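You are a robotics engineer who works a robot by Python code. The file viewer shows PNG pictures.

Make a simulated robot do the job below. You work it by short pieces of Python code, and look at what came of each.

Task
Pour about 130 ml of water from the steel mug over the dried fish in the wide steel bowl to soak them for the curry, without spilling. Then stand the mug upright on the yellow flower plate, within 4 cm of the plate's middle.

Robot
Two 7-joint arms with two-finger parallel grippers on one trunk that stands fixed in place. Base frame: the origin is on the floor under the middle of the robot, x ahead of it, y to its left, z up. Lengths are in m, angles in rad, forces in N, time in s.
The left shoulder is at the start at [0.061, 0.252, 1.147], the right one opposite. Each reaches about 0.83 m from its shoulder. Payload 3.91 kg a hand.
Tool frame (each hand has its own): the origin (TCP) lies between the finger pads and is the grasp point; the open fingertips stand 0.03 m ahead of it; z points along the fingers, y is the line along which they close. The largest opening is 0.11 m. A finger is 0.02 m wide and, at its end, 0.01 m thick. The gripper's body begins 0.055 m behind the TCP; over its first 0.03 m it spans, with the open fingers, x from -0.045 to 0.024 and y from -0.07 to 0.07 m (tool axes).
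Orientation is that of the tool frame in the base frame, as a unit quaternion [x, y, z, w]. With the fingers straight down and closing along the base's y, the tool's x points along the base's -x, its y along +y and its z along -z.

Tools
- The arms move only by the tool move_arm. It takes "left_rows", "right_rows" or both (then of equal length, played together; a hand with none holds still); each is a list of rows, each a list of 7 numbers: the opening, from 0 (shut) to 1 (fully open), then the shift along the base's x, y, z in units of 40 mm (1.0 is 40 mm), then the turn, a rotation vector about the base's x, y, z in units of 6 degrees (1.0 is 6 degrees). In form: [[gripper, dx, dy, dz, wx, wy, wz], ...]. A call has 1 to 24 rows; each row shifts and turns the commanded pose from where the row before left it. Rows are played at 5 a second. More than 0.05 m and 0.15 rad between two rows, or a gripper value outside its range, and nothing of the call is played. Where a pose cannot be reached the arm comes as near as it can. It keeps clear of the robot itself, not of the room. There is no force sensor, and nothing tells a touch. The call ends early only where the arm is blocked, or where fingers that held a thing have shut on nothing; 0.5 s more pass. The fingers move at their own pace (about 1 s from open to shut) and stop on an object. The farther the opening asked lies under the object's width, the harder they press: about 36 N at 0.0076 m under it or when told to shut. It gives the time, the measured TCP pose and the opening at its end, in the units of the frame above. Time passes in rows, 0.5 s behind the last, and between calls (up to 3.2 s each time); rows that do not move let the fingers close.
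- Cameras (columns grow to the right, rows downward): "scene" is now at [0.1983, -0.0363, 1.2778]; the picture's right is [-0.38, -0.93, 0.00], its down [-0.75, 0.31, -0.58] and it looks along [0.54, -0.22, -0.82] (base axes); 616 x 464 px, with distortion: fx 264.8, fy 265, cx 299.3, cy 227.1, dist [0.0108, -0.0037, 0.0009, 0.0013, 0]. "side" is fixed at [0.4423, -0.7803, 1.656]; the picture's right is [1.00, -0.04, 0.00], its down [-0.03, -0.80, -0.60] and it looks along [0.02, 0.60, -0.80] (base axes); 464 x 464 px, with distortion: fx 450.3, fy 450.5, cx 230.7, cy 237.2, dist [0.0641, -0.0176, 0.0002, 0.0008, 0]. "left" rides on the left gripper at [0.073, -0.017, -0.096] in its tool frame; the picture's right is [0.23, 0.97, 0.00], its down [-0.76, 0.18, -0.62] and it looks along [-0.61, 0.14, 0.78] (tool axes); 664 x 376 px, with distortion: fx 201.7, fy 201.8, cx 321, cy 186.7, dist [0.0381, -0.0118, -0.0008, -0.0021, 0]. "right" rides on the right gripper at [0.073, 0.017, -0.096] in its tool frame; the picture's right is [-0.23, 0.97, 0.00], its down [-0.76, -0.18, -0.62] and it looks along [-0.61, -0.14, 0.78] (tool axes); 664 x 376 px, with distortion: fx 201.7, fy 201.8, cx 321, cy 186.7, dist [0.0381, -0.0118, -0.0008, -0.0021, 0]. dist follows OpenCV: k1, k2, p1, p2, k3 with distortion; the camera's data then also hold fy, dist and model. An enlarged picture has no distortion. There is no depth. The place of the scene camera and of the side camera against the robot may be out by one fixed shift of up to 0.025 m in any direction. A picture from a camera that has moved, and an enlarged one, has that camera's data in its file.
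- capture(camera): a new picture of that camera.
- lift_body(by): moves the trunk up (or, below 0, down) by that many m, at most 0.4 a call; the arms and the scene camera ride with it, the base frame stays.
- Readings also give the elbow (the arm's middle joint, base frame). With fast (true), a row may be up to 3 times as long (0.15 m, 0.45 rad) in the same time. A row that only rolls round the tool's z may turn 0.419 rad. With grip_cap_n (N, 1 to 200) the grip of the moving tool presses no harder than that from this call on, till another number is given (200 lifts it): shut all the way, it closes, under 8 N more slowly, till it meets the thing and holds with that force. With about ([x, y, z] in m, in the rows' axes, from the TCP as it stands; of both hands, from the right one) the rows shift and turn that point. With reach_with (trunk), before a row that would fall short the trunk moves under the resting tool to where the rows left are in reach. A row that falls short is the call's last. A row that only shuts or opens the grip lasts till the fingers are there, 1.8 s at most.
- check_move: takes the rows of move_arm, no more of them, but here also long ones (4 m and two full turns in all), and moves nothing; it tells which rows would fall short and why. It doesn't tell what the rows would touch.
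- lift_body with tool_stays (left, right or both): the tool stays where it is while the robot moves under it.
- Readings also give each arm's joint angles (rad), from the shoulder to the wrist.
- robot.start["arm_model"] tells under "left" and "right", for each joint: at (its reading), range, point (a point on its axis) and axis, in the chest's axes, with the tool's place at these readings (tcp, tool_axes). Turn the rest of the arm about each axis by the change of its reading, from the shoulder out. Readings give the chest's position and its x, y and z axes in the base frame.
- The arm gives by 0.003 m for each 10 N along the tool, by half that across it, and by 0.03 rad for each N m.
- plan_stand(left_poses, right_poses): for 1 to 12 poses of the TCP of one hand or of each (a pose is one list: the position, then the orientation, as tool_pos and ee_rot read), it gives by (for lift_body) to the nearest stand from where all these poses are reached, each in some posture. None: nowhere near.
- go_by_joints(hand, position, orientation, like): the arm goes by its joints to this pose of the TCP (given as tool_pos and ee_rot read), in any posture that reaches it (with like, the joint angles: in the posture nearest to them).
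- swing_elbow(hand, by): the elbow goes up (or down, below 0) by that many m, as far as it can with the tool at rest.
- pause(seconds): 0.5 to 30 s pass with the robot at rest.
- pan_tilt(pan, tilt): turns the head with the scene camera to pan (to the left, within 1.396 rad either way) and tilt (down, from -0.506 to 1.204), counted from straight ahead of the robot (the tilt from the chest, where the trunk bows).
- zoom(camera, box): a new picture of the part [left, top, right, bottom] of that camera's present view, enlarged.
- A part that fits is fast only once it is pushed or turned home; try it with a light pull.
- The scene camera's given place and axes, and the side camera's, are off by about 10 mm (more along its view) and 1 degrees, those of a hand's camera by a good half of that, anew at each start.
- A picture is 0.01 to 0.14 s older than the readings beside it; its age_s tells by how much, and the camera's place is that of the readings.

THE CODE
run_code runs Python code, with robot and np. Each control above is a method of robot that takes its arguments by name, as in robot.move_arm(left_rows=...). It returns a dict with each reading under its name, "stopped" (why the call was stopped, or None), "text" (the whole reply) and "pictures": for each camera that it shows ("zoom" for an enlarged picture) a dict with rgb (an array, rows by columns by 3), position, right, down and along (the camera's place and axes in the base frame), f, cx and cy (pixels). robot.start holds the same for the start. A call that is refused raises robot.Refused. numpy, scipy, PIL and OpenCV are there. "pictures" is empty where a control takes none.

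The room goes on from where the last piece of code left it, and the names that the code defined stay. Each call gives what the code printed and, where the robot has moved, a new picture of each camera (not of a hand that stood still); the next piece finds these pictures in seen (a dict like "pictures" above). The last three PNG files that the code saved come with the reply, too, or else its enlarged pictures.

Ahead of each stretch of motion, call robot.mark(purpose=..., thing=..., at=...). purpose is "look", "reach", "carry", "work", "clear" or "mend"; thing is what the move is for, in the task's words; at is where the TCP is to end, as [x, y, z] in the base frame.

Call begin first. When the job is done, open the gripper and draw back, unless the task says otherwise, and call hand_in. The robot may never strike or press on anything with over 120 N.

Request:
begin()

```text
The code runs in /workdir/runs/start0.
time: 0.0
left_tool_pos: [0.3651, -0.0271, 1.157]
left_ee_rot: [-0.001, 1.0, -0.001, 0.0]
left_grip_width: 0.1101
left_joint angles: [2.332, 0.133, -1.274, 1.742, -1.197, 1.834, -1.435]
left_elbow: [0.3765, 0.2698, 1.2579]
right_tool_pos: [0.3176, -0.3857, 1.1861]
right_ee_rot: [0.0, 1.0, 0.0, 0.001]
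right_grip_width: 0.11
right_joint angles: [0.564, 1.972, 0.442, 2.112, -0.927, 1.794, -2.456]
right_elbow: [0.0724, -0.5552, 1.2884]
trunk travel left (down, up): [-0.409, 0.105]
chest position: [0.0438, 0.0008, 1.1557]
chest axes: [[0.8999, -0.0002, -0.4361], [0.0002, 1.0, 0.0], [0.4361, -0.0001, 0.8999]]
head pan, tilt: [-0.389, 0.953]
at 0 s; pictures: scene, right, left, side
```

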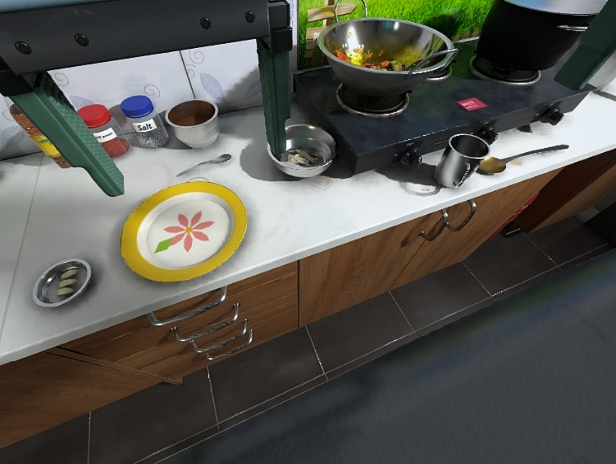

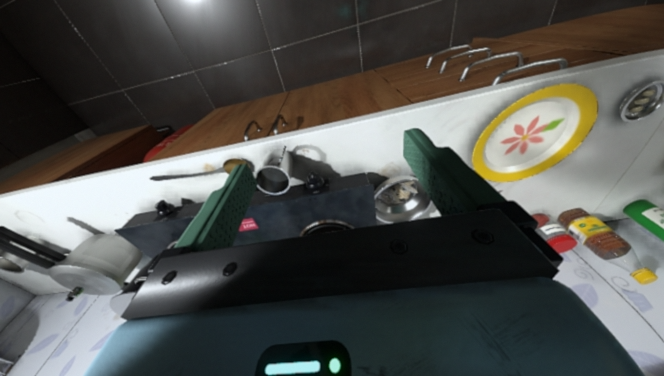

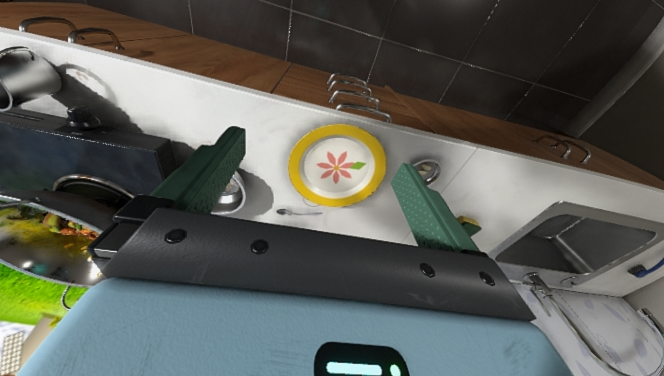

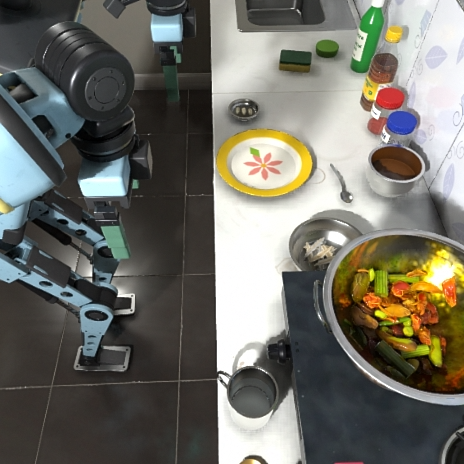

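```python
import json
from PIL import Image
print(robot.start.keys())
print(robot.start['arm_model'])
for k,p in robot.start['pictures'].items():
    print(k,{a:b for a,b in p.items() if a!='rgb'})
z1=robot.zoom(camera='scene',box=[410,110,520,210])
z2=robot.zoom(camera='side',box=[200,330,310,440])
z3=robot.zoom(camera='right',box=[230,125,340,215])
print(z1['text']);print({a:b for a,b in z1['pictures']['zoom'].items() if a!='rgb'})
```

```text
dict_keys(['stopped', 'text', 'time', 'left_tool_pos', 'left_ee_rot', 'left_grip_width', 'left_joint angles', 'left_elbow', 'right_tool_pos', 'right_ee_rot', 'right_grip_width', 'right_joint angles', 'right_elbow', 'trunk travel left (down, up)', 'chest position', 'chest axes', 'head pan, tilt', 'pictures', 'arm_model'])
{'left': {'at': [2.33228, 0.13282, -1.27426, 1.74184, -1.19799, 1.83382, -1.43431], 'range': [[-1.15192, 2.96706], [-0.40143, 2.56563], [-2.56563, 2.56563], [0.03491, 2.51327], [-2.86234, 2.86234], [-2.00713, 2.00713], [-3.00197, 3.00197]], 'point': [[0.02, 0.182, 0.0], [0.02, 0.252, 0.0], [0.0916, 0.2652, 0.0683], [0.2555, 0.2677, 0.2366], [0.2535, 0.1727, 0.2758], [0.2053, -0.0272, 0.313], [0.2293, -0.0272, 0.2635]], 'axis': [[0.0, -1.0, 0.0], [-0.69, 0.0, 0.7238], [-0.7175, -0.1325, -0.6839], [0.6879, -0.2896, -0.6655], [0.2305, 0.9566, -0.1781], [0.8915, -0.1342, 0.4326], [-0.4365, 0.0009, 0.8997]], 'slides': [False, False, False, False, False, False, False], 'tcp': [0.2883, -0.0273, 0.1421], 'tool_axes': [[-0.8997, -0.0018, -0.4365], [-0.0013, 1.0, -0.0016], [0.4365, -0.0009, -0.8997]]}, 'right': {'at': [0.56287, 1.9717, 0.44157, 2.1122, -0.92694, 1.79367, -2.45603], 'range': [[-1.15192, 2.96706], [-0.40143, 2.56563], [-2.56563, 2.56563], [0.03491, 2.51327], [-2.86234, 2.86234], [-2.00713, 2.00713], [-3.00197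, 3.00197]], 'point': [[0.02, -0.182, 0.0], [0.02, -0.252, 0.0], [-0.0008, -0.3439, 0.0329], [-0.0327, -0.5534, 0.1343], [0.0278, -0.5138, 0.2073], [0.1495, -0.3849, 0.3177], [0.1736, -0.3849, 0.2683]], 'axis': [[0.0, -1.0, 0.0], [-0.8457, 0.0, -0.5337], [-0.2083, -0.9207, 0.33], [-0.8056, 0.3528, 0.4759], [0.5826, 0.6174, 0.5286], [-0.5694, 0.7741, -0.2765], [0.4368, -0.0001, -0.8996]], 'slides': [False, False, False, False, False, False, False], 'tcp': [0.2325, -0.3849, 0.1468], 'tool_axes': [[-0.8996, 0.0001, -0.4368], [0.0001, 1.0, 0.0], [0.4368, -0.0001, -0.8996]]}}
scene {'position': array([ 0.1983, -0.0363,  1.2778]), 'right': array([-0.3793, -0.9253,  0.    ]), 'down': array([-0.7546,  0.3093, -0.5788]), 'along': array([ 0.5355, -0.2195, -0.8155]), 'f': 264.8, 'cx': 299.3, 'cy': 227.1, 'fy': 265.0, 'dist': array([ 0.0108, -0.0037,  0.0009,  0.0013,  0.    ]), 'model': 'radial', 'age_s': 0.102}
right {'position': array([ 0.2418, -0.3676,  1.2816]), 'right': array([2.269e-01, 9.739e-01, 7.000e-04]), 'down': array([ 0.7611, -0.1778,  0.6239]), 'along': array([ 0.6078, -0.141 , -0.7815]), 'f': 201.7, 'cx': 321.0, 'cy': 186.7, 'fy': 201.8, 'dist': array([ 0.0381, -0.0118, -0.0008, -0.0021,  0.    ]), 'model': 'radial', 'age_s': 0.106}
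left {'position': array([ 0.2918, -0.0462,  1.2527]), 'right': array([-0.2278,  0.9737, -0.0021]), 'down': array([0.7598, 0.1791, 0.6249]), 'along': array([ 0.6088,  0.1408, -0.7807]), 'f': 201.7, 'cx': 321.0, 'cy': 186.7, 'fy': 201.8, 'dist': array([ 0.0381, -0.0118, -0.0008, -0.0021,  0.    ]), 'model': 'radial', 'age_s': 0.127}
side {'position': array([ 0.4423, -0.7803,  1.656 ]), 'right': array([ 0.9994, -0.0352,  0.    ]), 'down': array([-0.0281, -0.7987, -0.6011]), 'along': array([ 0.0212,  0.6007, -0.7992]), 'f': 450.3, 'cx': 230.7, 'cy': 237.2, 'fy': 450.5, 'dist': array([ 0.0641, -0.0176,  0.0002,  0.0008,  0.    ]), 'model': 'radial', 'age_s': 0.128}
4.64 times; it has an f, cx and cy of its own
{'position': array([ 0.1983, -0.0363,  1.2778]), 'right': array([-0.3793, -0.9253,  0.    ]), 'down': array([-0.7546,  0.3093, -0.5788]), 'along': array([ 0.5355, -0.2195, -0.8155]), 'f': 1228.7, 'cx': -455.0, 'cy': 541.0, 'age_s': 0.102}
at 0 s; pictures: 002_zoom.png, 003_zoom.png, 004_zoom.png
```

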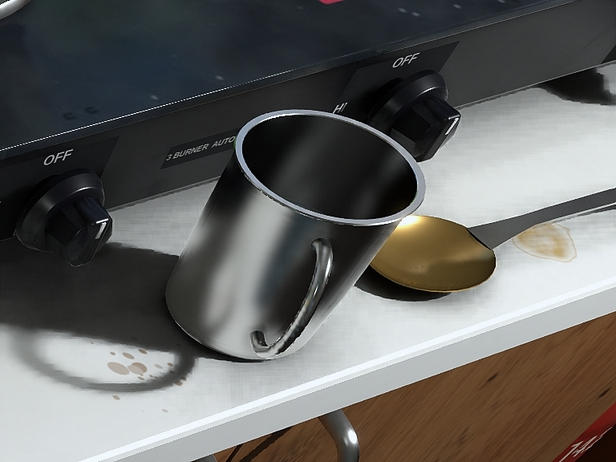

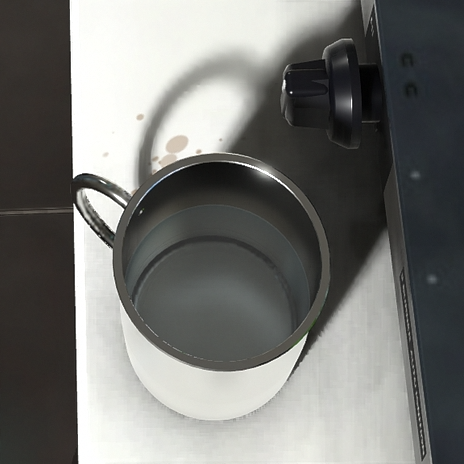

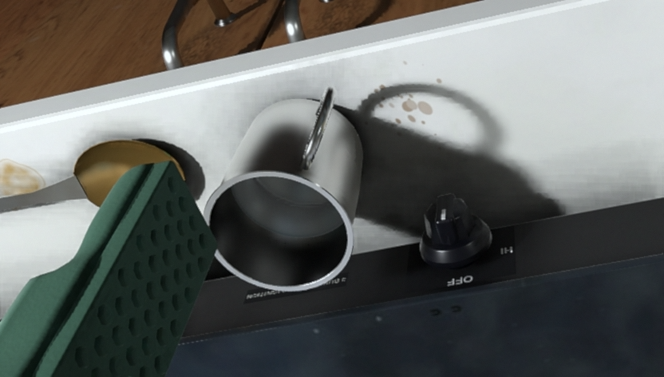

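```python
z4=robot.zoom(camera='scene',box=[250,100,360,200])
z5=robot.zoom(camera='side',box=[275,195,385,305])
z6=robot.zoom(camera='right',box=[350,150,460,240])
```

```text
at 0 s; pictures: 005_zoom.png, 006_zoom.png, 007_zoom.png
```

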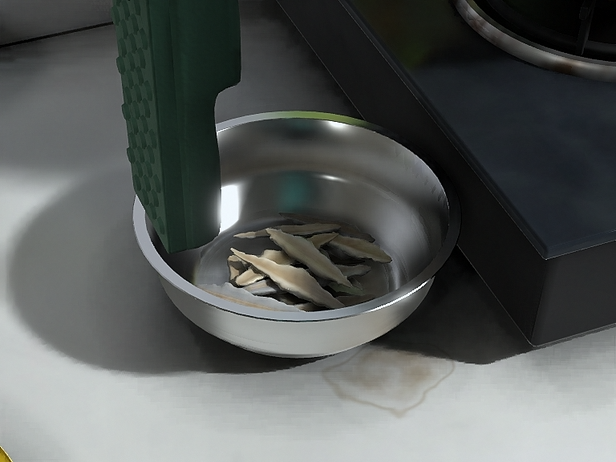

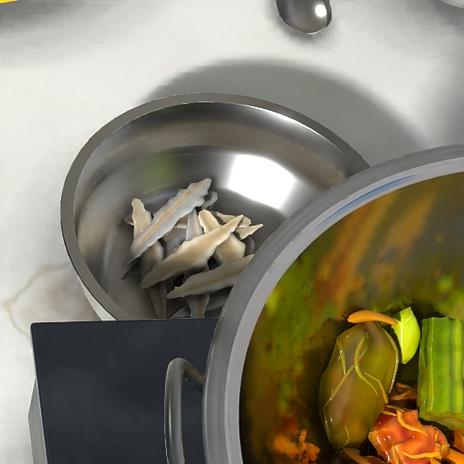

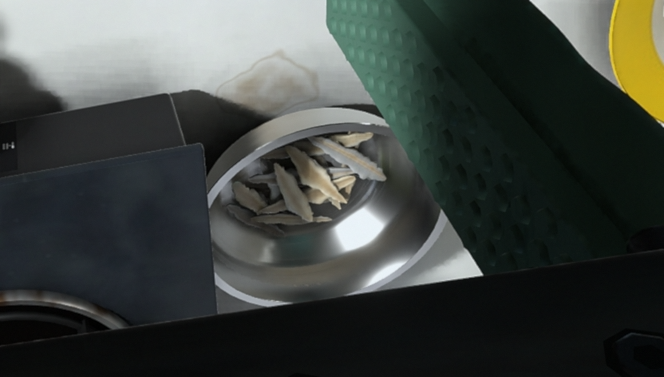

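```python
import cv2
from scipy.spatial.transform import Rotation as Rot
from scipy.optimize import least_squares
def Z(r): return r['pictures']['zoom']
def camR(p): return np.array([p['right'],p['down'],p['along']]).T
def Kof(p): return np.array([[p['f'],0,p['cx']],[0,p.get('fy',p['f']),p['cy']],[0,0,1.]])
def ray(p,uv):
    d=p.get('dist',None)
    n=cv2.undistortPoints(np.array([[uv]],float),Kof(p),np.array(d,float) if d is not None else None)[0,0]
    v=camR(p)@np.array([n[0],n[1],1]); return np.array(p['position'],float),v/np.linalg.norm(v)
def proj(p,X):
    X=np.atleast_2d(X); c=(X-p['position'])@camR(p)
    d=p.get('dist',None)
    return cv2.projectPoints(c.astype(float),np.zeros(3),np.zeros(3),Kof(p),np.array(d,float) if d is not None else None)[0][:,0]
def tri(obs):
    A=np.zeros((3,3));b=np.zeros(3);rs=[]
    for p,uv in obs:
        o,v=ray(p,uv);M=np.eye(3)-np.outer(v,v);A+=M;b+=M@o;rs.append((o,M))
    X=np.linalg.solve(A,b)
    return X,[round(float(np.linalg.norm(M@(X-o))),4) for o,M in rs]
def onz(p,uv,z):
    o,v=ray(p,uv);return o+v*(z-o[2])/v[2]
np.set_printoptions(precision=4,suppress=True,linewidth=150)
print('mug rim c',tri([(Z(z1),(331,166)),(Z(z2),(221,261)),(Z(z3),(281,231))]))
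print('stain',tri([(Z(z1),(118,369)),(Z(z2),(177,144)),(Z(z3),(424,108))]))
print('stove corner',tri([(Z(z4),(546,258)),(Z(z5),(31,323)),(Z(z6),(202,144))]))
z7=robot.zoom(camera='scene',box=[105,165,265,295])
z8=robot.zoom(camera='side',box=[205,100,335,230])
z9=robot.zoom(camera='left',box=[265,110,405,225])
```

```text
mug rim c (array([ 0.4861, -0.5376,  0.9194]), [0.0048, 0.0023, 0.0053])
stain (array([ 0.476 , -0.4571,  0.8312]), [0.0039, 0.0017, 0.0027])
stove corner (array([ 0.5566, -0.3121,  0.9131]), [0.0031, 0.0031, 0.0058])
at 0 s; pictures: 008_zoom.png, 009_zoom.png, 010_zoom.png
```

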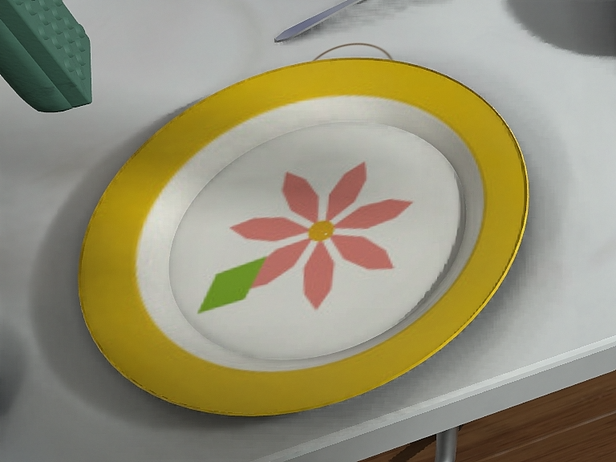

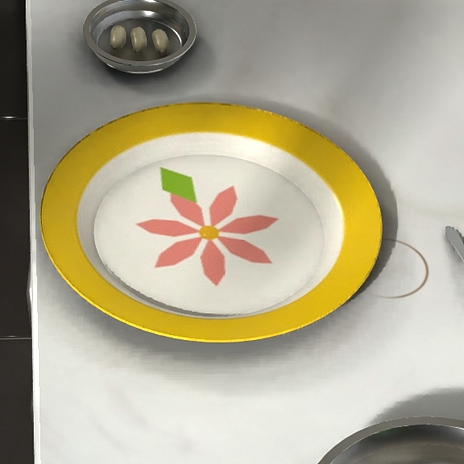

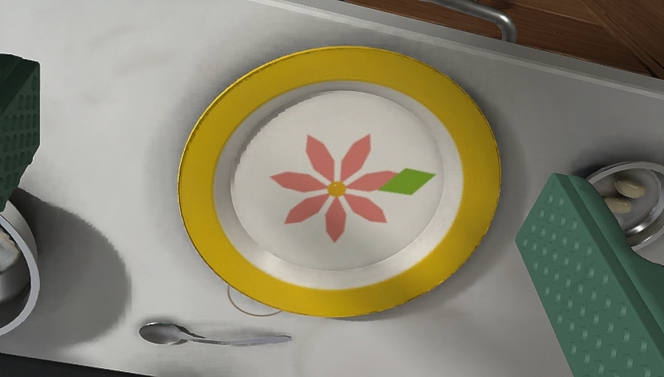

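```python
z10=robot.zoom(camera='right',box=[465,70,605,195])
z11=robot.zoom(camera='left',box=[0,30,130,145])
z12=robot.zoom(camera='left',box=[130,110,270,225])
print('plate',tri([(Z(z7),(321,231)),(Z(z8),(208,232)),(Z(z9),(336.5,189))]))
```

```text
plate (array([0.5518, 0.0517, 0.8473]), [0.0043, 0.003, 0.0072])
at 0 s; pictures: 011_zoom.png, 012_zoom.png, 013_zoom.png
```

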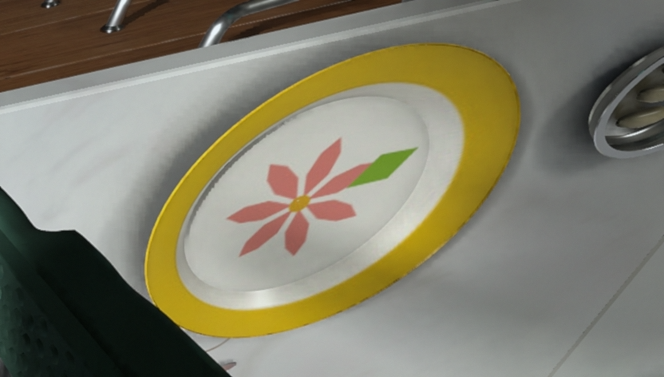

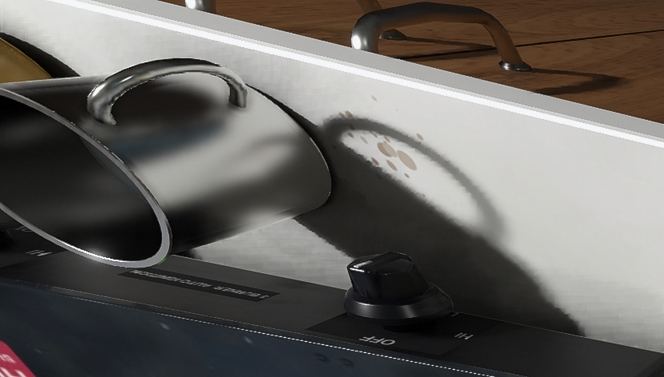

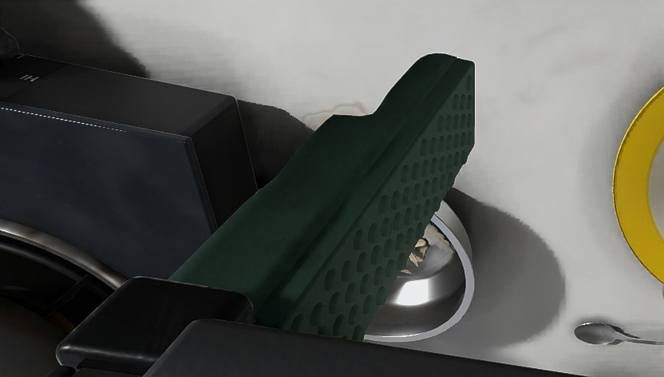

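```python
z13=robot.zoom(camera='side',box=[70,180,160,270])
z14=robot.zoom(camera='side',box=[125,25,215,115])
z15=robot.zoom(camera='scene',box=[526,0,616,110])
P0=robot.start['pictures']
def toolpts(r,hand,pts):
    R=Rot.from_quat(r[hand+'_ee_rot']).as_matrix();return np.array(r[hand+'_tool_pos'])+np.array(pts)@R.T
tips=[[sx*.01,sy*.055,.03] for sy in(-1,1) for sx in (-1,1)]
print(tips)
for nm,z,h in [('z13',z13,'right'),('z14',z14,'left'),('z15',z15,'right'),('z4',z4,'left'),('z7',z7,'left'),('z3',z3,'right'),('z6',z6,'right'),('z9',z9,'left'),('z12',z12,'left')]:
    print(nm,proj(Z(z),toolpts(robot.start,h,tips)).round(1).tolist())
```

```text
[[-0.01, -0.055, 0.03], [0.01, -0.055, 0.03], [-0.01, 0.055, 0.03], [0.01, 0.055, 0.03]]
z13 [[336.7, 420.3], [258.9, 422.7], [371.7, 101.5], [301.6, 103.4]]
z14 [[290.0, 428.9], [234.2, 430.2], [298.0, 251.1], [246.4, 252.3]]
z15 [[700.1, 291.0], [795.6, 330.8], [358.5, 385.5], [448.0, 434.3]]
z4 [[148.9, 261.7], [185.4, 330.8], [-479.1, 429.7], [-472.8, 516.8]]
z7 [[611.9, -29.5], [640.0, 23.6], [129.1, 99.7], [133.9, 166.7]]
z3 [[207.7, 258.0], [159.5, 171.0], [804.3, 143.8], [804.9, 36.2]]
z6 [[-290.4, 153.7], [-338.6, 66.8], [305.6, 39.6], [306.2, -67.9]]
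z9 [[37.7, 151.2], [37.5, 65.2], [508.7, 241.7], [547.5, 172.4]]
z12 [[472.3, 150.9], [472.1, 64.7], [944.5, 241.7], [983.5, 172.2]]
at 0 s; pictures: 014_zoom.png, 015_zoom.png, 016_zoom.png
```

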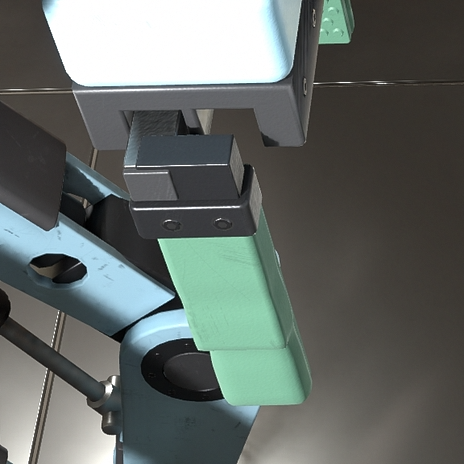

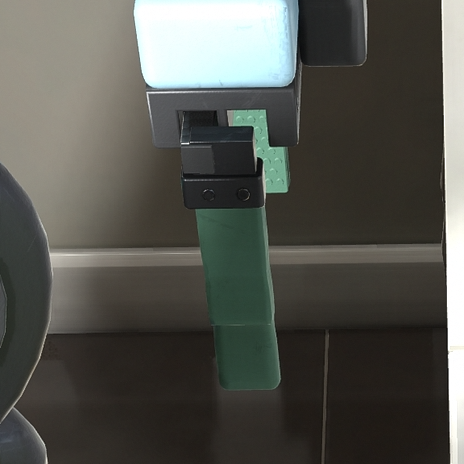

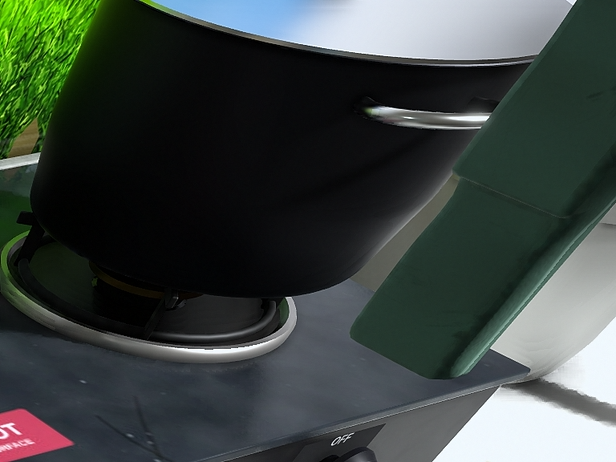

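```python
S=robot.start
# correction model: per camera, rotation (cam axes) and shift (cam axes)
CAMS=['scene','side','left','right']
corr={c:np.zeros(6) for c in CAMS}
def fix(p,c,cr=None):
    v=(cr or corr)[c]; R=camR(p); U,_,Vt=np.linalg.svd(R);R=U@Vt
    q=dict(p); R2=R@Rot.from_rotvec(v[:3]).as_matrix()
    q['position']=np.array(p['position'])+R@v[3:]; q['right'],q['down'],q['along']=R2.T
    return q
w=.0095
known=[('side',Z(z13),(353,43),toolpts(S,'right',[[-w,.055,.03]])[0]),
('side',Z(z13),(266,405),toolpts(S,'right',[[0,-.063,.03]])[0]),
('side',Z(z14),(288,192),toolpts(S,'left',[[-w,.055,.03]])[0]),
('side',Z(z14),(250,390),toolpts(S,'left',[[0,-.063,.03]])[0]),
('scene',Z(z4),(135,192),toolpts(S,'left',[[-w,-.055,.03]])[0]),
('scene',Z(z4),(168,253),toolpts(S,'left',[[w,-.055,.03]])[0]),
('scene',Z(z7),(90,38),toolpts(S,'left',[[-w,.055,.03]])[0]),
('scene',Z(z7),(91,102),toolpts(S,'left',[[w,.055,.03]])[0]),
('scene',Z(z15),(470,372),toolpts(S,'right',[[w,.055,.03]])[0]),
('right',Z(z3),(217,245),toolpts(S,'right',[[-w,-.055,.03]])[0]),
('right',Z(z3),(172,161),toolpts(S,'right',[[w,-.055,.03]])[0]),
('right',Z(z6),(327,27),toolpts(S,'right',[[-w,.055,.03]])[0]),
('left',Z(z9),(39,143),toolpts(S,'left',[[-w,-.055,.03]])[0]),
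('left',Z(z9),(39,62),toolpts(S,'left',[[w,-.055,.03]])[0]),
('left',Z(z9),(515,239),toolpts(S,'left',[[-w,.055,.03]])[0]),
('left',Z(z9),(554,173),toolpts(S,'left',[[w,.055,.03]])[0])]
feats={'plate':[('scene',Z(z7),(321,231)),('side',Z(z8),(208,232)),('left',Z(z9),(336.5,189)),('right',Z(z10),(299.5,204))],
'leaf':[('scene',Z(z7),(198,313)),('side',Z(z8),(160.5,167)),('left',Z(z9),(435,174)),('right',Z(z10),(417,148))],
'petal':[('scene',Z(z7),(412,202)),('side',Z(z8),(217,286)),('left',Z(z9),(270,177)),('right',Z(z10),(226,218))],
'petal2':[('scene',Z(z7),(365,162)),('side',Z(z8),(272,262.5)),('left',Z(z9),(285,223)),('right',Z(z10),(239,256))],
'stain':[('scene',Z(z1),(118,369)),('side',Z(z2),(177,144)),('right',Z(z3),(424,108)),('left',Z(z11),(406,160))],
'stove':[('scene',Z(z4),(546,258)),('side',Z(z5),(31,323)),('right',Z(z6),(202,144)),('left',Z(z12),(190,138))],
'stoveb':[('scene',Z(z4),(531,346)),('right',Z(z6),(169,94)),('left',Z(z12),(236,97))],
}
def bundle(known,feats):
    names=list(feats)
    X0=[tri([(fix(p,c),uv) for c,p,uv in feats[n]])[0] for n in names]
    def res(v,show=False):
        cr={c:v[6*i:6*i+6] for i,c in enumerate(CAMS)};r=[]
        for c in CAMS:
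            sr,st=(.0175,.015) if c in('scene','side') else (.01,.005)
            r+=list(cr[c][:3]/sr)+list(cr[c][3:]/st)
        for c,p,uv,X in known:
            d=np.linalg.norm(X-p['position']);s=np.hypot(1.5,.001*p['f']/d)
            e=(proj(fix(p,c,cr),X)[0]-uv);r+=list(e/s)
            if show:print('k',c,e.round(1),round(s,1))
        for i,n in enumerate(names):
            X=v[24+3*i:27+3*i]
            es=[]
            for c,p,uv in feats[n]:
                e=(proj(fix(p,c,cr),X)[0]-uv);r+=list(e/1.2);es.append(e.round(1).tolist())
            if show:print(n,X,es)
        return np.array(r)
    s=least_squares(res,np.r_[np.concatenate([corr[c] for c in CAMS]),np.ravel(X0)],loss='soft_l1',x_scale=.01)
    res(s.x,True)
    for i,c in enumerate(CAMS):corr[c]=s.x[6*i:6*i+6]
    print(corr)
    return {n:s.x[24+3*i:27+3*i] for i,n in enumerate(names)}
F=bundle(known,feats)
```

```text
k side [-3.5  3.7] 3.7
k side [ 2.1 -2.3] 4.1
k side [-0.3  0.4] 2.8
k side [ 0.5 -4.4] 3.1
k scene [-1.9 -1.6] 5.4
k scene [0.2 2.1] 5.7
k scene [0.2 0.5] 4.2
k scene [ 1.5 -0.2] 4.4
k scene [1.  0.1] 3.6
k right [0.8 0.5] 5.2
k right [1. 0.] 5.5
k right [-3.6  0.3] 5.6
k left [1.6 1.5] 4.5
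k left [1.5 0.4] 4.8
k left [-0.2 -0.4] 4.2
k left [-1.6 -0.9] 4.4
plate [0.5557 0.0494 0.8304] [[0.2, -0.3], [0.5, -0.1], [0.1, -0.3], [0.1, -0.5]]
leaf [0.526  0.1172 0.8303] [[0.1, -0.3], [-0.1, 0.4], [0.5, 0.1], [0.1, -0.1]]
petal [ 0.5577 -0.0017  0.8291] [[0.3, 0.2], [0.3, -0.5], [0.1, -0.5], [-0.0, 0.4]]
petal2 [0.597  0.0184 0.8299] [[-0.6, 0.2], [-0.5, 0.1], [-0.6, 0.2], [-0.3, 0.2]]
stain [ 0.4761 -0.4601  0.8255] [[0.3, -0.2], [0.5, -0.4], [-0.7, -0.4], [0.4, -0.3]]
stove [ 0.5568 -0.3152  0.9042] [[-1.2, -0.1], [-0.6, 1.2], [0.8, 0.3], [-0.8, 0.0]]
stoveb [ 0.5629 -0.324   0.8422] [[0.3, 0.4], [0.1, -0.1], [-0.1, 0.9]]
{'scene': array([ 0.0066,  0.0073, -0.0077,  0.001 ,  0.012 ,  0.0088]), 'side': array([ 0.0022,  0.005 , -0.0027, -0.0031,  0.0137,  0.0284]), 'left': array([-0.0007, -0.0101, -0.0059,  0.0008,  0.0006,  0.0008]), 'right': array([ 0.0035,  0.0016, -0.0046, -0.0028,  0.0023,  0.0012])}
at 0 s; pictures: none, as the robot has not moved
```

```python
za=robot.zoom(camera='side',box=[213,357,285,429])
zb=robot.zoom(camera='scene',box=[418,125,510,195])
zc=robot.zoom(camera='right',box=[228,140,328,198])
def up(p,name,k=2,gamma=1.0):
    im=p['rgb'].astype(np.float32)/255; im=(im**gamma*255).astype(np.uint8)
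    im=cv2.resize(im,None,fx=k,fy=k,interpolation=cv2.INTER_CUBIC);Image.fromarray(im).save(name);return im
up(Z(za),'a.png',2,.6);up(Z(zb),'b.png',2,.6);up(Z(zc),'c.png',2,.6);
```

```text
at 0 s; pictures: a.png, b.png, c.png
```

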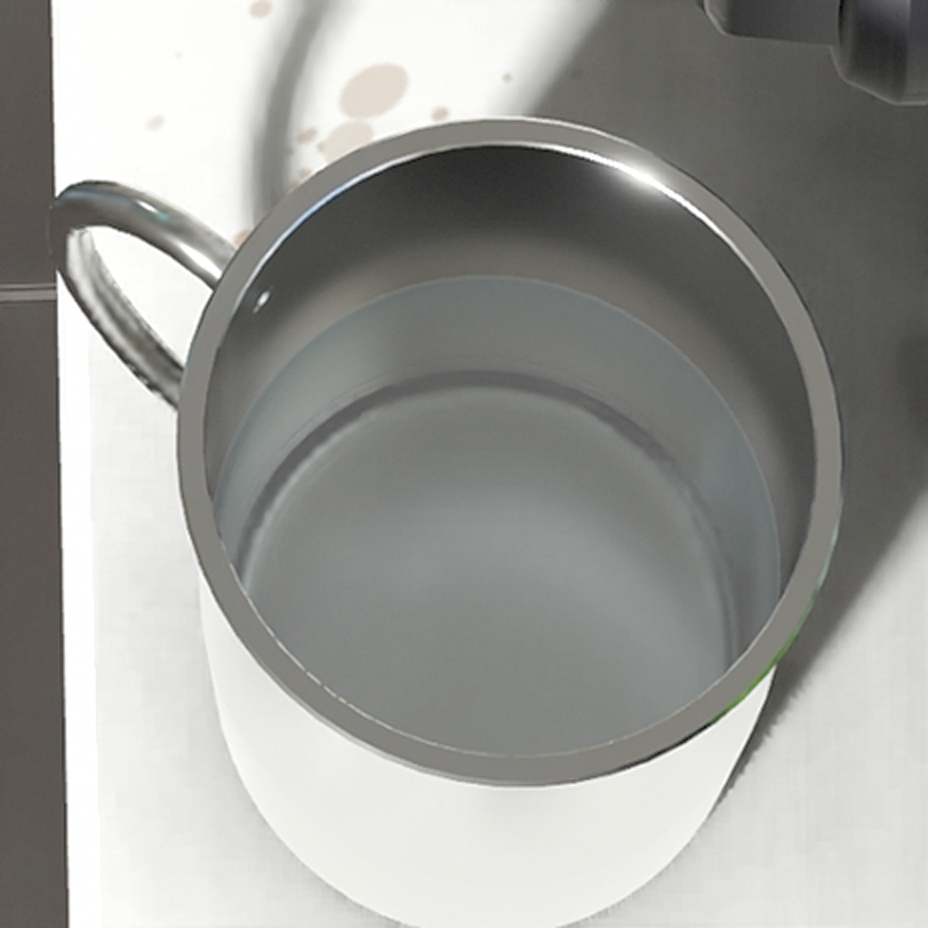

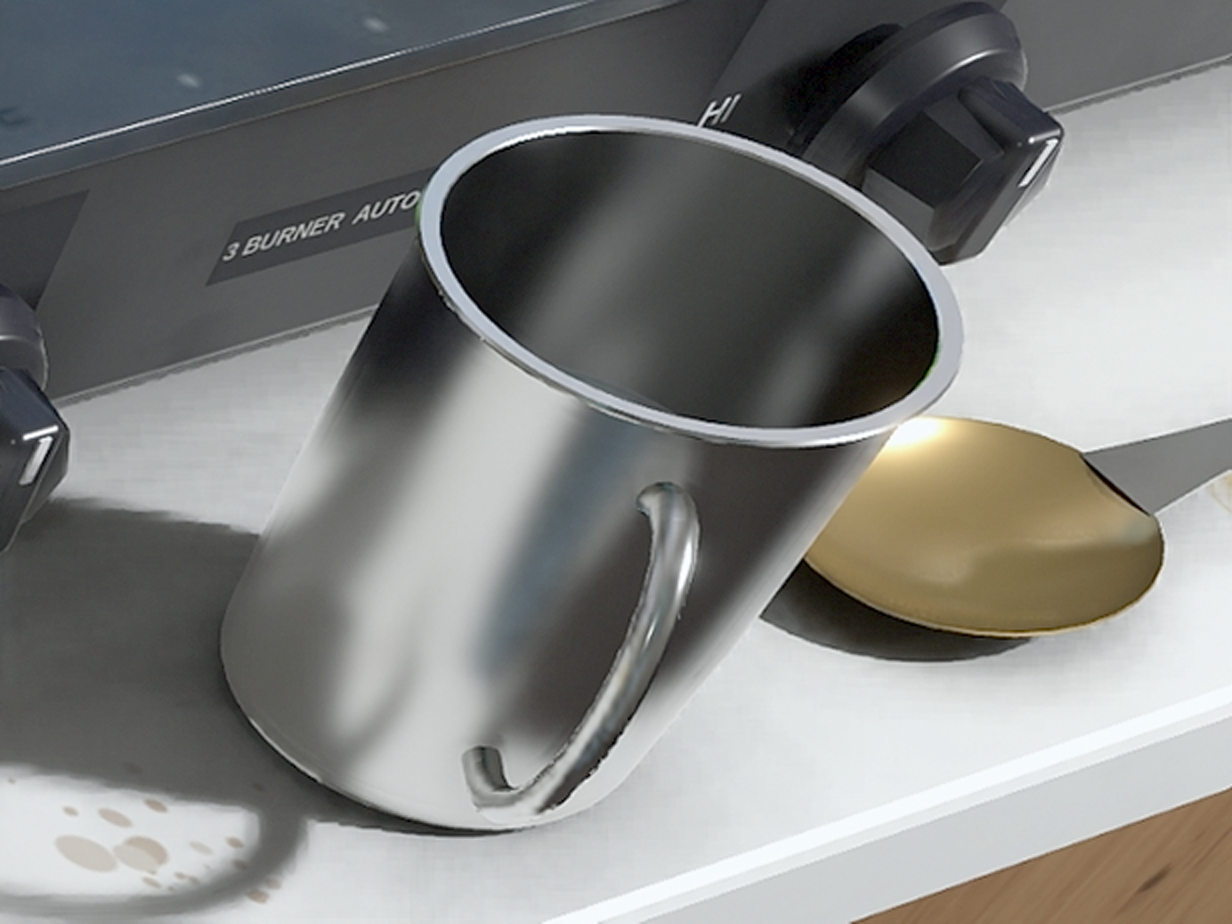

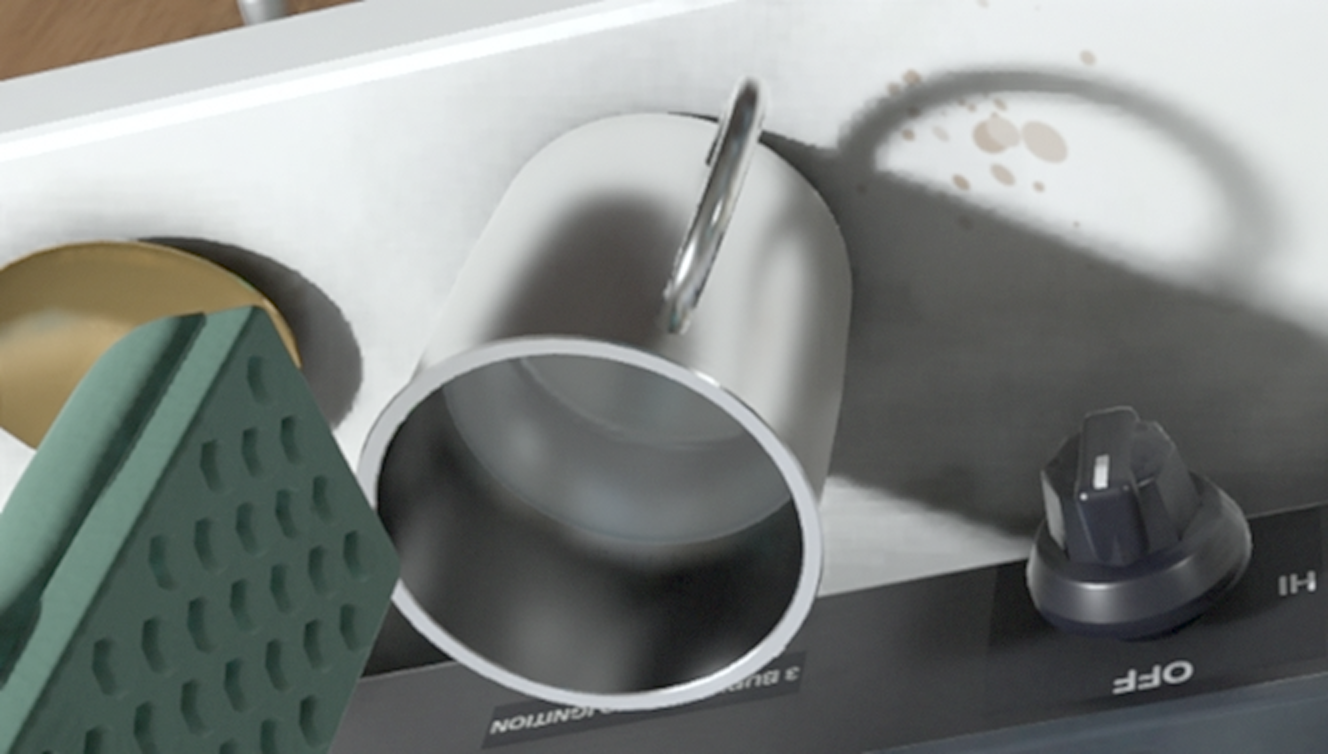

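```python
def h2(pts,k=2): return (np.array(pts,float)+.5)/k-.5
A=fix(Z(za),'side');B=fix(Z(zb),'scene');C=fix(Z(zc),'right')
def circfit(obs,x0,free=(0,1,2,3)):
    x0=np.array(x0,float);free=list(free)
    def res(v):
        x=x0.copy();x[free]=v
        return [np.linalg.norm(onz(p,uv,x[2])[:2]-x[:2])-x[3] for p,pts in obs for uv in pts]
    s=least_squares(res,x0[free],x_scale=.01);x=x0.copy();x[free]=s.x
    return x,(s.fun*1000).round(2)
rim_in,r=circfit([(A,h2([(510,143),(204,440),(815,450),(510,756),(300,223),(720,233),(735,660),(297,668)])),
 (C,h2([(555,353),(377,510),(803,550),(630,692),(443,386),(700,392)])),(B,h2([(610,130),(440,230),(940,330),(770,428),(560,372),(800,178)]))],[.486,-.54,.915,.037]);print(rim_in,r)
rim_out,r=circfit([(A,h2([(510,118),(178,440),(845,455),(510,786)])),(C,h2([(555,335),(358,480),(823,550),(630,710)])),(B,h2([(600,113),(417,215),(965,330),(780,447)]))],[.486,-.54,.915,.04]);print(rim_out,r)
wobs=[(A,h2([(490,275),(350,312),(260,394),(218,490),(650,326),(740,425),(780,560)])),(C,h2([(443,390),(480,465),(560,522),(660,544),(740,530),(792,502)]))]
wl,r=circfit(wobs,[*rim_in[:2],.87,.036],(2,3));print('water',wl,r)
print(circfit(wobs,wl))
for o in wobs: print(circfit([o],wl,(2,3)))
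fl,r=circfit([(A,h2([(480,371),(300,437),(245,530),(650,436),(720,535),(740,640)])),(C,h2([(516,360),(580,420),(680,449),(750,441)]))],[*rim_in[:2],.83,.036],(2,3));print('floor',fl,r)
bt,r=circfit([(B,h2([(221,650),(250,725),(320,782),(420,818),(500,828)])),(C,h2([(650,113),(560,140),(800,172),(850,270)])),(A,h2([(230,750),(290,855),(390,920),(580,922),(690,850)]))],[*rim_in[:2],.83,.036],(2,3));print('bottom',bt,r)
print('handle top root',tri([(B,h2((655,500))),(C,h2((677,325))),(fix(Z(z11),'left'),(108,120))]))
print('handle low root',tri([(B,h2((480,752))),(C,h2((718,160))),(fix(Z(z11),'left'),(238,104))]))
def circ(c,n=90):
    t=np.linspace(0,2*np.pi,n);return np.c_[c[0]+c[3]*np.cos(t),c[1]+c[3]*np.sin(t),np.full(n,c[2])]
def overlay(p,ptsets,name,k=2,gamma=.7):
    im=up(p,name,k,gamma).copy();cols=[(255,0,0),(0,255,0),(0,128,255),(255,255,0),(255,0,255),(0,255,255)]
    for i,X in enumerate(ptsets):
        X=np.atleast_2d(X);X=X[((X-p['position'])@p['along'])>.01]
        if len(X)==0: continue
        for u in (proj(p,X)+.5)*k-.5:
            if np.all(np.abs(u)<5000): cv2.circle(im,(int(round(u[0])),int(round(u[1]))),1,cols[i%6],-1)
    Image.fromarray(im).save(name)
for p,n in((A,'a.png'),(B,'b.png'),(C,'c.png')): overlay(p,[circ(x) for x in(rim_in,rim_out,wl,fl,bt)],n)
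```

```text
[ 0.4859 -0.5397  0.9167  0.037 ] [-0.58  0.06 -0.09  0.62 -0.66 -0.41  0.1   0.9   0.41 -1.87  1.02 -1.09 -0.92  1.17  0.69 -0.1   0.31 -0.41  0.02  0.81]
[ 0.4861 -0.5396  0.9167  0.0406] [-1.08 -0.18 -0.27  0.53  0.55 -1.91  0.76 -0.67  1.44 -0.33  0.57  0.59]
water [ 0.4859 -0.5397  0.8709  0.0363] [-0.15 -0.28 -0.19 -0.19 -0.05 -0.08  0.11 -1.28 -0.59 -0.38  0.22  0.87  1.97]
(array([ 0.4865, -0.5391,  0.871 ,  0.036 ]), array([-0.51, -0.28,  0.2 ,  0.5 , -0.62, -0.58, -0.14, -0.32,  0.06, -0.16,  0.01,  0.41,  1.42]))
(array([ 0.4859, -0.5397,  0.8706,  0.0363]), array([ 0.02, -0.14, -0.08, -0.12,  0.1 ,  0.04,  0.19]))
(array([ 0.4859, -0.5397,  0.8694,  0.0374]), array([-1.74, -0.62, -0.19,  0.34,  0.71,  1.5 ]))
floor [ 0.4859 -0.5397  0.8416  0.0338] [-0.23  0.66  0.   -0.07 -0.16 -0.3  -1.6  -0.63  0.54  1.79]
bottom [ 0.4859 -0.5397  0.8294  0.036 ] [-0.63  0.6   0.62 -0.48 -0.39 -0.44 -1.94  0.9   0.83 -0.26  0.36  0.14  0.09  0.6 ]
handle top root (array([ 0.4557, -0.5138,  0.9037]), [0.0006, 0.0005, 0.0003])
handle low root (array([ 0.4566, -0.5153,  0.8472]), [0.0007, 0.001, 0.0006])
at 0 s; pictures: a.png, b.png, c.png
```

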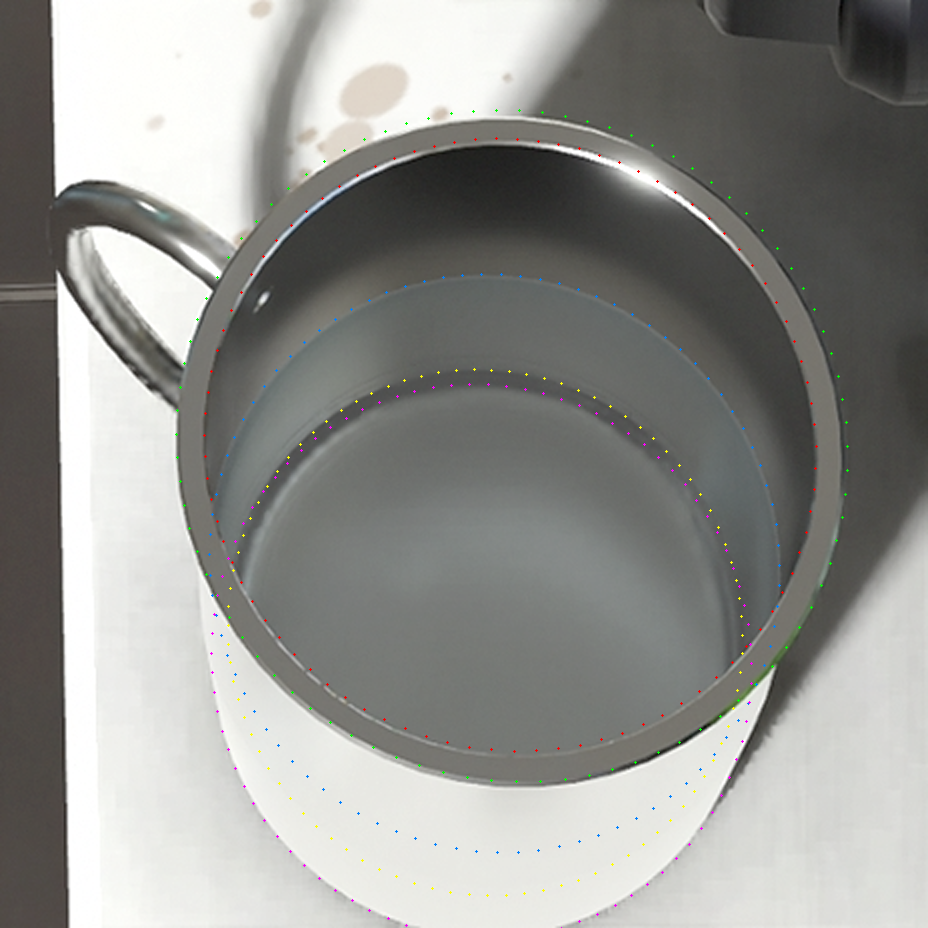

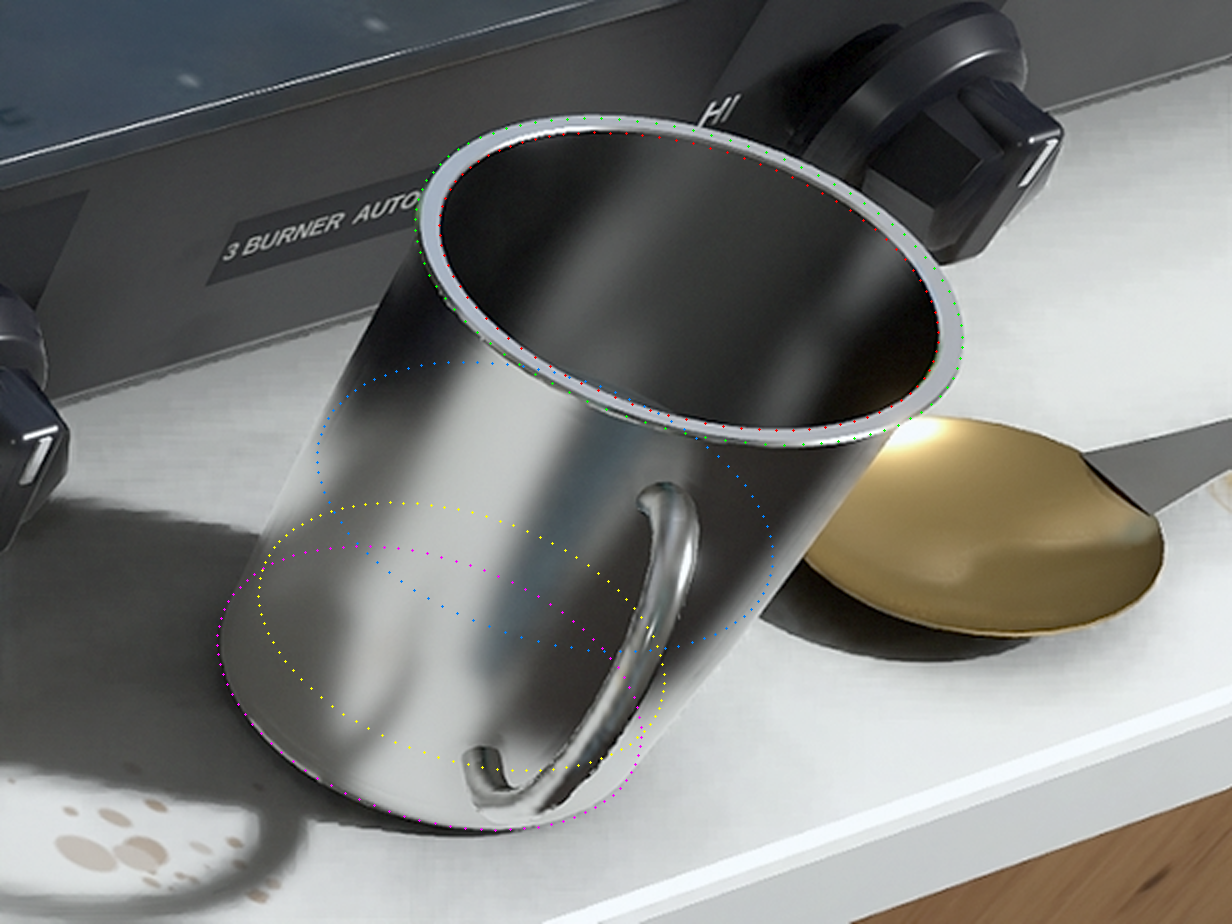

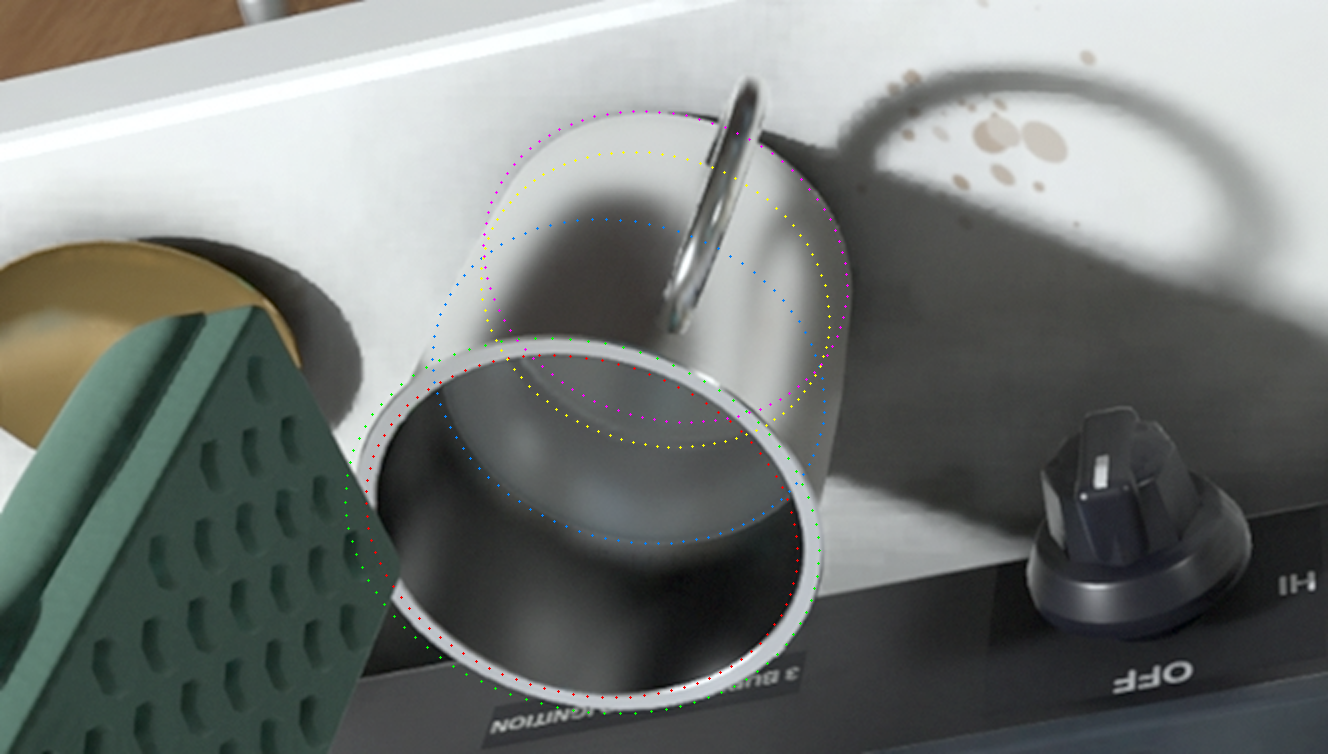

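```python
f4,f5,f6,f12=fix(Z(z4),'scene'),fix(Z(z5),'side'),fix(Z(z6),'right'),fix(Z(z12),'left')
bowl,r=circfit([(f4,[(133,215),(170,282),(290,321),(400,298),(461,218),(400,139),(300,111)]),(f5,[(60,215),(100,128),(200,93),(300,118),(360,157),(85,285)]),(f6,[(330,107),(250,131),(230,297),(420,254),(446,220)]),(f12,[(474,275),(452,212),(440,334),(390,342)])],[.62,-.23,.88,.075]);print('bowl',bowl,r)
sc,sd,lf,rt=[fix(P0[c],c) for c in CAMS]
wok,r=circfit([(sc,[(318,38),(345,21),(400,20),(440,34),(455,52),(420,72),(370,70),(335,58)]),(sd,[(323,290),(345,248),(400,229),(450,239),(335,335),(380,385),(440,404)])],[.7,-.45,1.03,.15]);print('wok',wok,r)
plate,r=circfit([(fix(Z(z7),'scene'),[(79,275),(240,416),(529,195),(360,58),(160,128),(430,358)]),(fix(Z(z8),'side'),[(41,215),(210,342),(383,228),(205,102)]),(fix(Z(z9),'left'),[(178,190),(340,45),(502,180),(340,317)])],[.555,.05,.85,.12]);print('plate',plate,r)
print('knob tip',tri([(fix(Z(z1),'scene'),(102,229)),(fix(Z(z3),'right'),(443,214))]))
print('knob2 tip',tri([(sc,(491,137)),(rt,(238,196))]), onz(fix(Z(z1),'scene'),(451,127),.875))
print('gold spoon',[onz(fix(Z(z1),'scene'),u,.835) for u in[(372,262),(440,293),(496,262),(430,215)]])
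print('counter edge',[onz(sd,u,.825) for u in[(213,100),(216,300),(218,450)]])
print('fish',tri([(f4,(268,229)),(f5,(243,217)),(f6,(346,203))]),onz(f4,(300,265),.838),onz(f5,(190,260),.838))
z16=robot.zoom(camera='scene',box=[290,0,480,140])
z17=robot.zoom(camera='side',box=[264,200,464,400])
z18=robot.zoom(camera='side',box=[30,60,200,270])
```

```text
bowl [ 0.666  -0.2422  0.8708  0.0853] [-1.14 -3.37 -5.79 -6.75 -3.72 -1.23  3.63 -1.88  0.35  0.7  -2.88 -1.89 -3.88  8.24  9.01  0.05 -0.35  1.06 -1.52  7.96  1.38  2.03]
wok [ 0.7372 -0.4608  1.0321  0.1436] [ 2.79  0.18  2.29 -3.55 -0.45  0.77 -0.6  -1.52  1.9  -1.2  -1.1  -0.94  0.48  2.99 -2.02]
plate [0.5566 0.0498 0.8463 0.1187] [-1.65  0.29 -0.38  0.24  0.26  0.54 -0.43  0.6   0.07  1.17 -0.93  0.26 -0.16  0.12]
knob tip (array([ 0.5175, -0.4563,  0.881 ]), [0.0003, 0.0003])
knob2 tip (array([ 0.5218, -0.6519,  0.8906]), [0.0057, 0.0057]) [ 0.5223 -0.6835  0.875 ]
gold spoon [array([ 0.4838, -0.6222,  0.835 ]), array([ 0.4529, -0.6374,  0.835 ]), array([ 0.4599, -0.6828,  0.835 ]), array([ 0.5013, -0.6793,  0.835 ])]
counter edge [array([0.4327, 0.3246, 0.825 ]), array([ 0.4305, -0.3274,  0.825 ]), array([ 0.4294, -0.6024,  0.825 ])]
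fish (array([ 0.673 , -0.2237,  0.8579]), [0.0048, 0.0046, 0.0079]) [ 0.666  -0.2431  0.838 ] [ 0.6518 -0.2375  0.838 ]
at 0 s; pictures: 020_zoom.png, 021_zoom.png, 022_zoom.png
```

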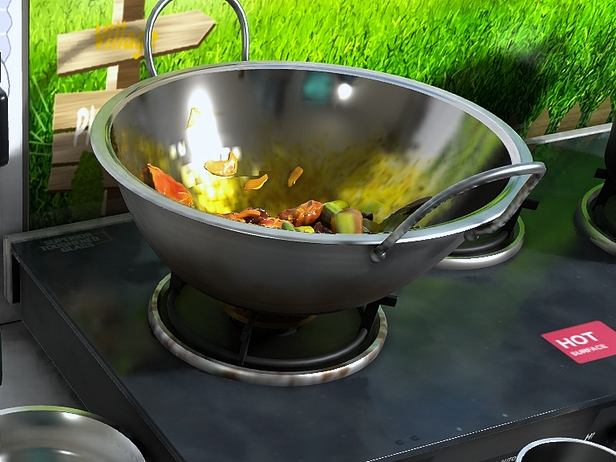

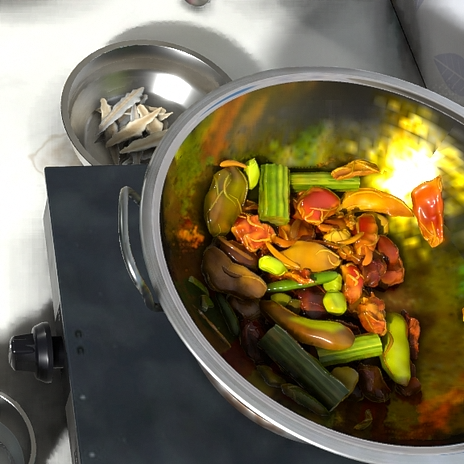

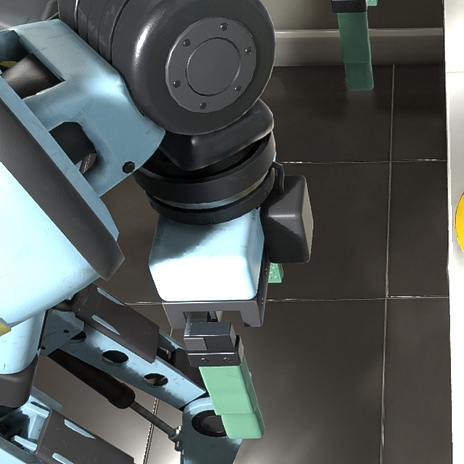

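```python
bowl,r=circfit([(f4,[(133,215),(170,282),(290,321),(400,298),(461,218),(400,139),(300,111)]),(f5,[(60,215),(100,128),(200,93),(300,118),(360,157),(85,285)]),(f6,[(330,124),(250,153),(230,297),(420,254),(446,220)]),(f12,[(474,275),(440,334),(390,342)])],[.62,-.23,.88,.075]);print('bowl',bowl,r)
for p,n in((f4,'a.png'),(f5,'b.png'),(f6,'c.png')): overlay(p,[circ(bowl),circ([*bowl[:2],.833,.045]),circ([*bowl[:2],.85,.065])],n)
print('wok handle',tri([(fix(Z(z16),'scene'),(500,172)),(fix(Z(z17),'side'),(126,245))]))
AM=S['arm_model']
def fk(q,hand='right',chest=None):
    m=AM[hand];ch=chest or S
    Rc=np.array(ch['chest axes']).T;pc=np.array(ch['chest position'])
    R=np.eye(3);t=np.zeros(3);pts=[]
    for i in range(7):
        a=np.array(m['axis'][i]);a/=np.linalg.norm(a);p=np.array(m['point'][i])
        pts.append(pc+Rc@(R@p+t))
        Ri=Rot.from_rotvec(a*(q[i]-m['at'][i])).as_matrix()
        t=t+R@(p-Ri@p);R=R@Ri
    return pc+Rc@(R@np.array(m['tcp'])+t),Rc@R@np.array(m['tool_axes']).T,np.array(pts)
print(fk(S['right_joint angles']))
print(fk(S['left_joint angles'],'left'))
```

```text
bowl [ 0.666  -0.2412  0.8738  0.0826] [ 0.25  0.39 -0.28 -1.41 -0.75 -1.37  2.08  0.95  0.96 -0.03 -3.57 -1.84  0.43  0.32 -0.5   1.2  -1.57  0.64  1.32  1.55  1.25]
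wok handle (array([ 0.5775, -0.4712,  1.0653]), [0.0042, 0.0042])
(array([ 0.3169, -0.3842,  1.1869]), array([[-1.    ,  0.0004,  0.0021],
       [ 0.0004,  1.    , -0.0006],
       [-0.0021, -0.0005, -1.    ]]), array([[ 0.0618, -0.1812,  1.147 ],
       [ 0.0617, -0.2512,  1.147 ],
       [ 0.0573, -0.3431,  1.1857],
       [ 0.0727, -0.5526,  1.2909],
       [ 0.1589, -0.513 ,  1.3304],
       [ 0.3165, -0.3841,  1.3769],
       [ 0.3167, -0.3841,  1.3219]]))
(array([ 0.365 , -0.0265,  1.1578]), array([[-1.    , -0.0007, -0.0007],
       [-0.0006,  1.    , -0.0008],
       [ 0.0007, -0.0008, -1.    ]]), array([[ 0.0618,  0.1828,  1.147 ],
       [ 0.0618,  0.2528,  1.147 ],
       [ 0.1561,  0.266 ,  1.1772],
       [ 0.377 ,  0.2685,  1.2571],
       [ 0.3923,  0.1735,  1.2933],
       [ 0.3651, -0.0264,  1.3478],
       [ 0.365 , -0.0264,  1.2928]]))
at 0 s; pictures: a.png, b.png, c.png
```

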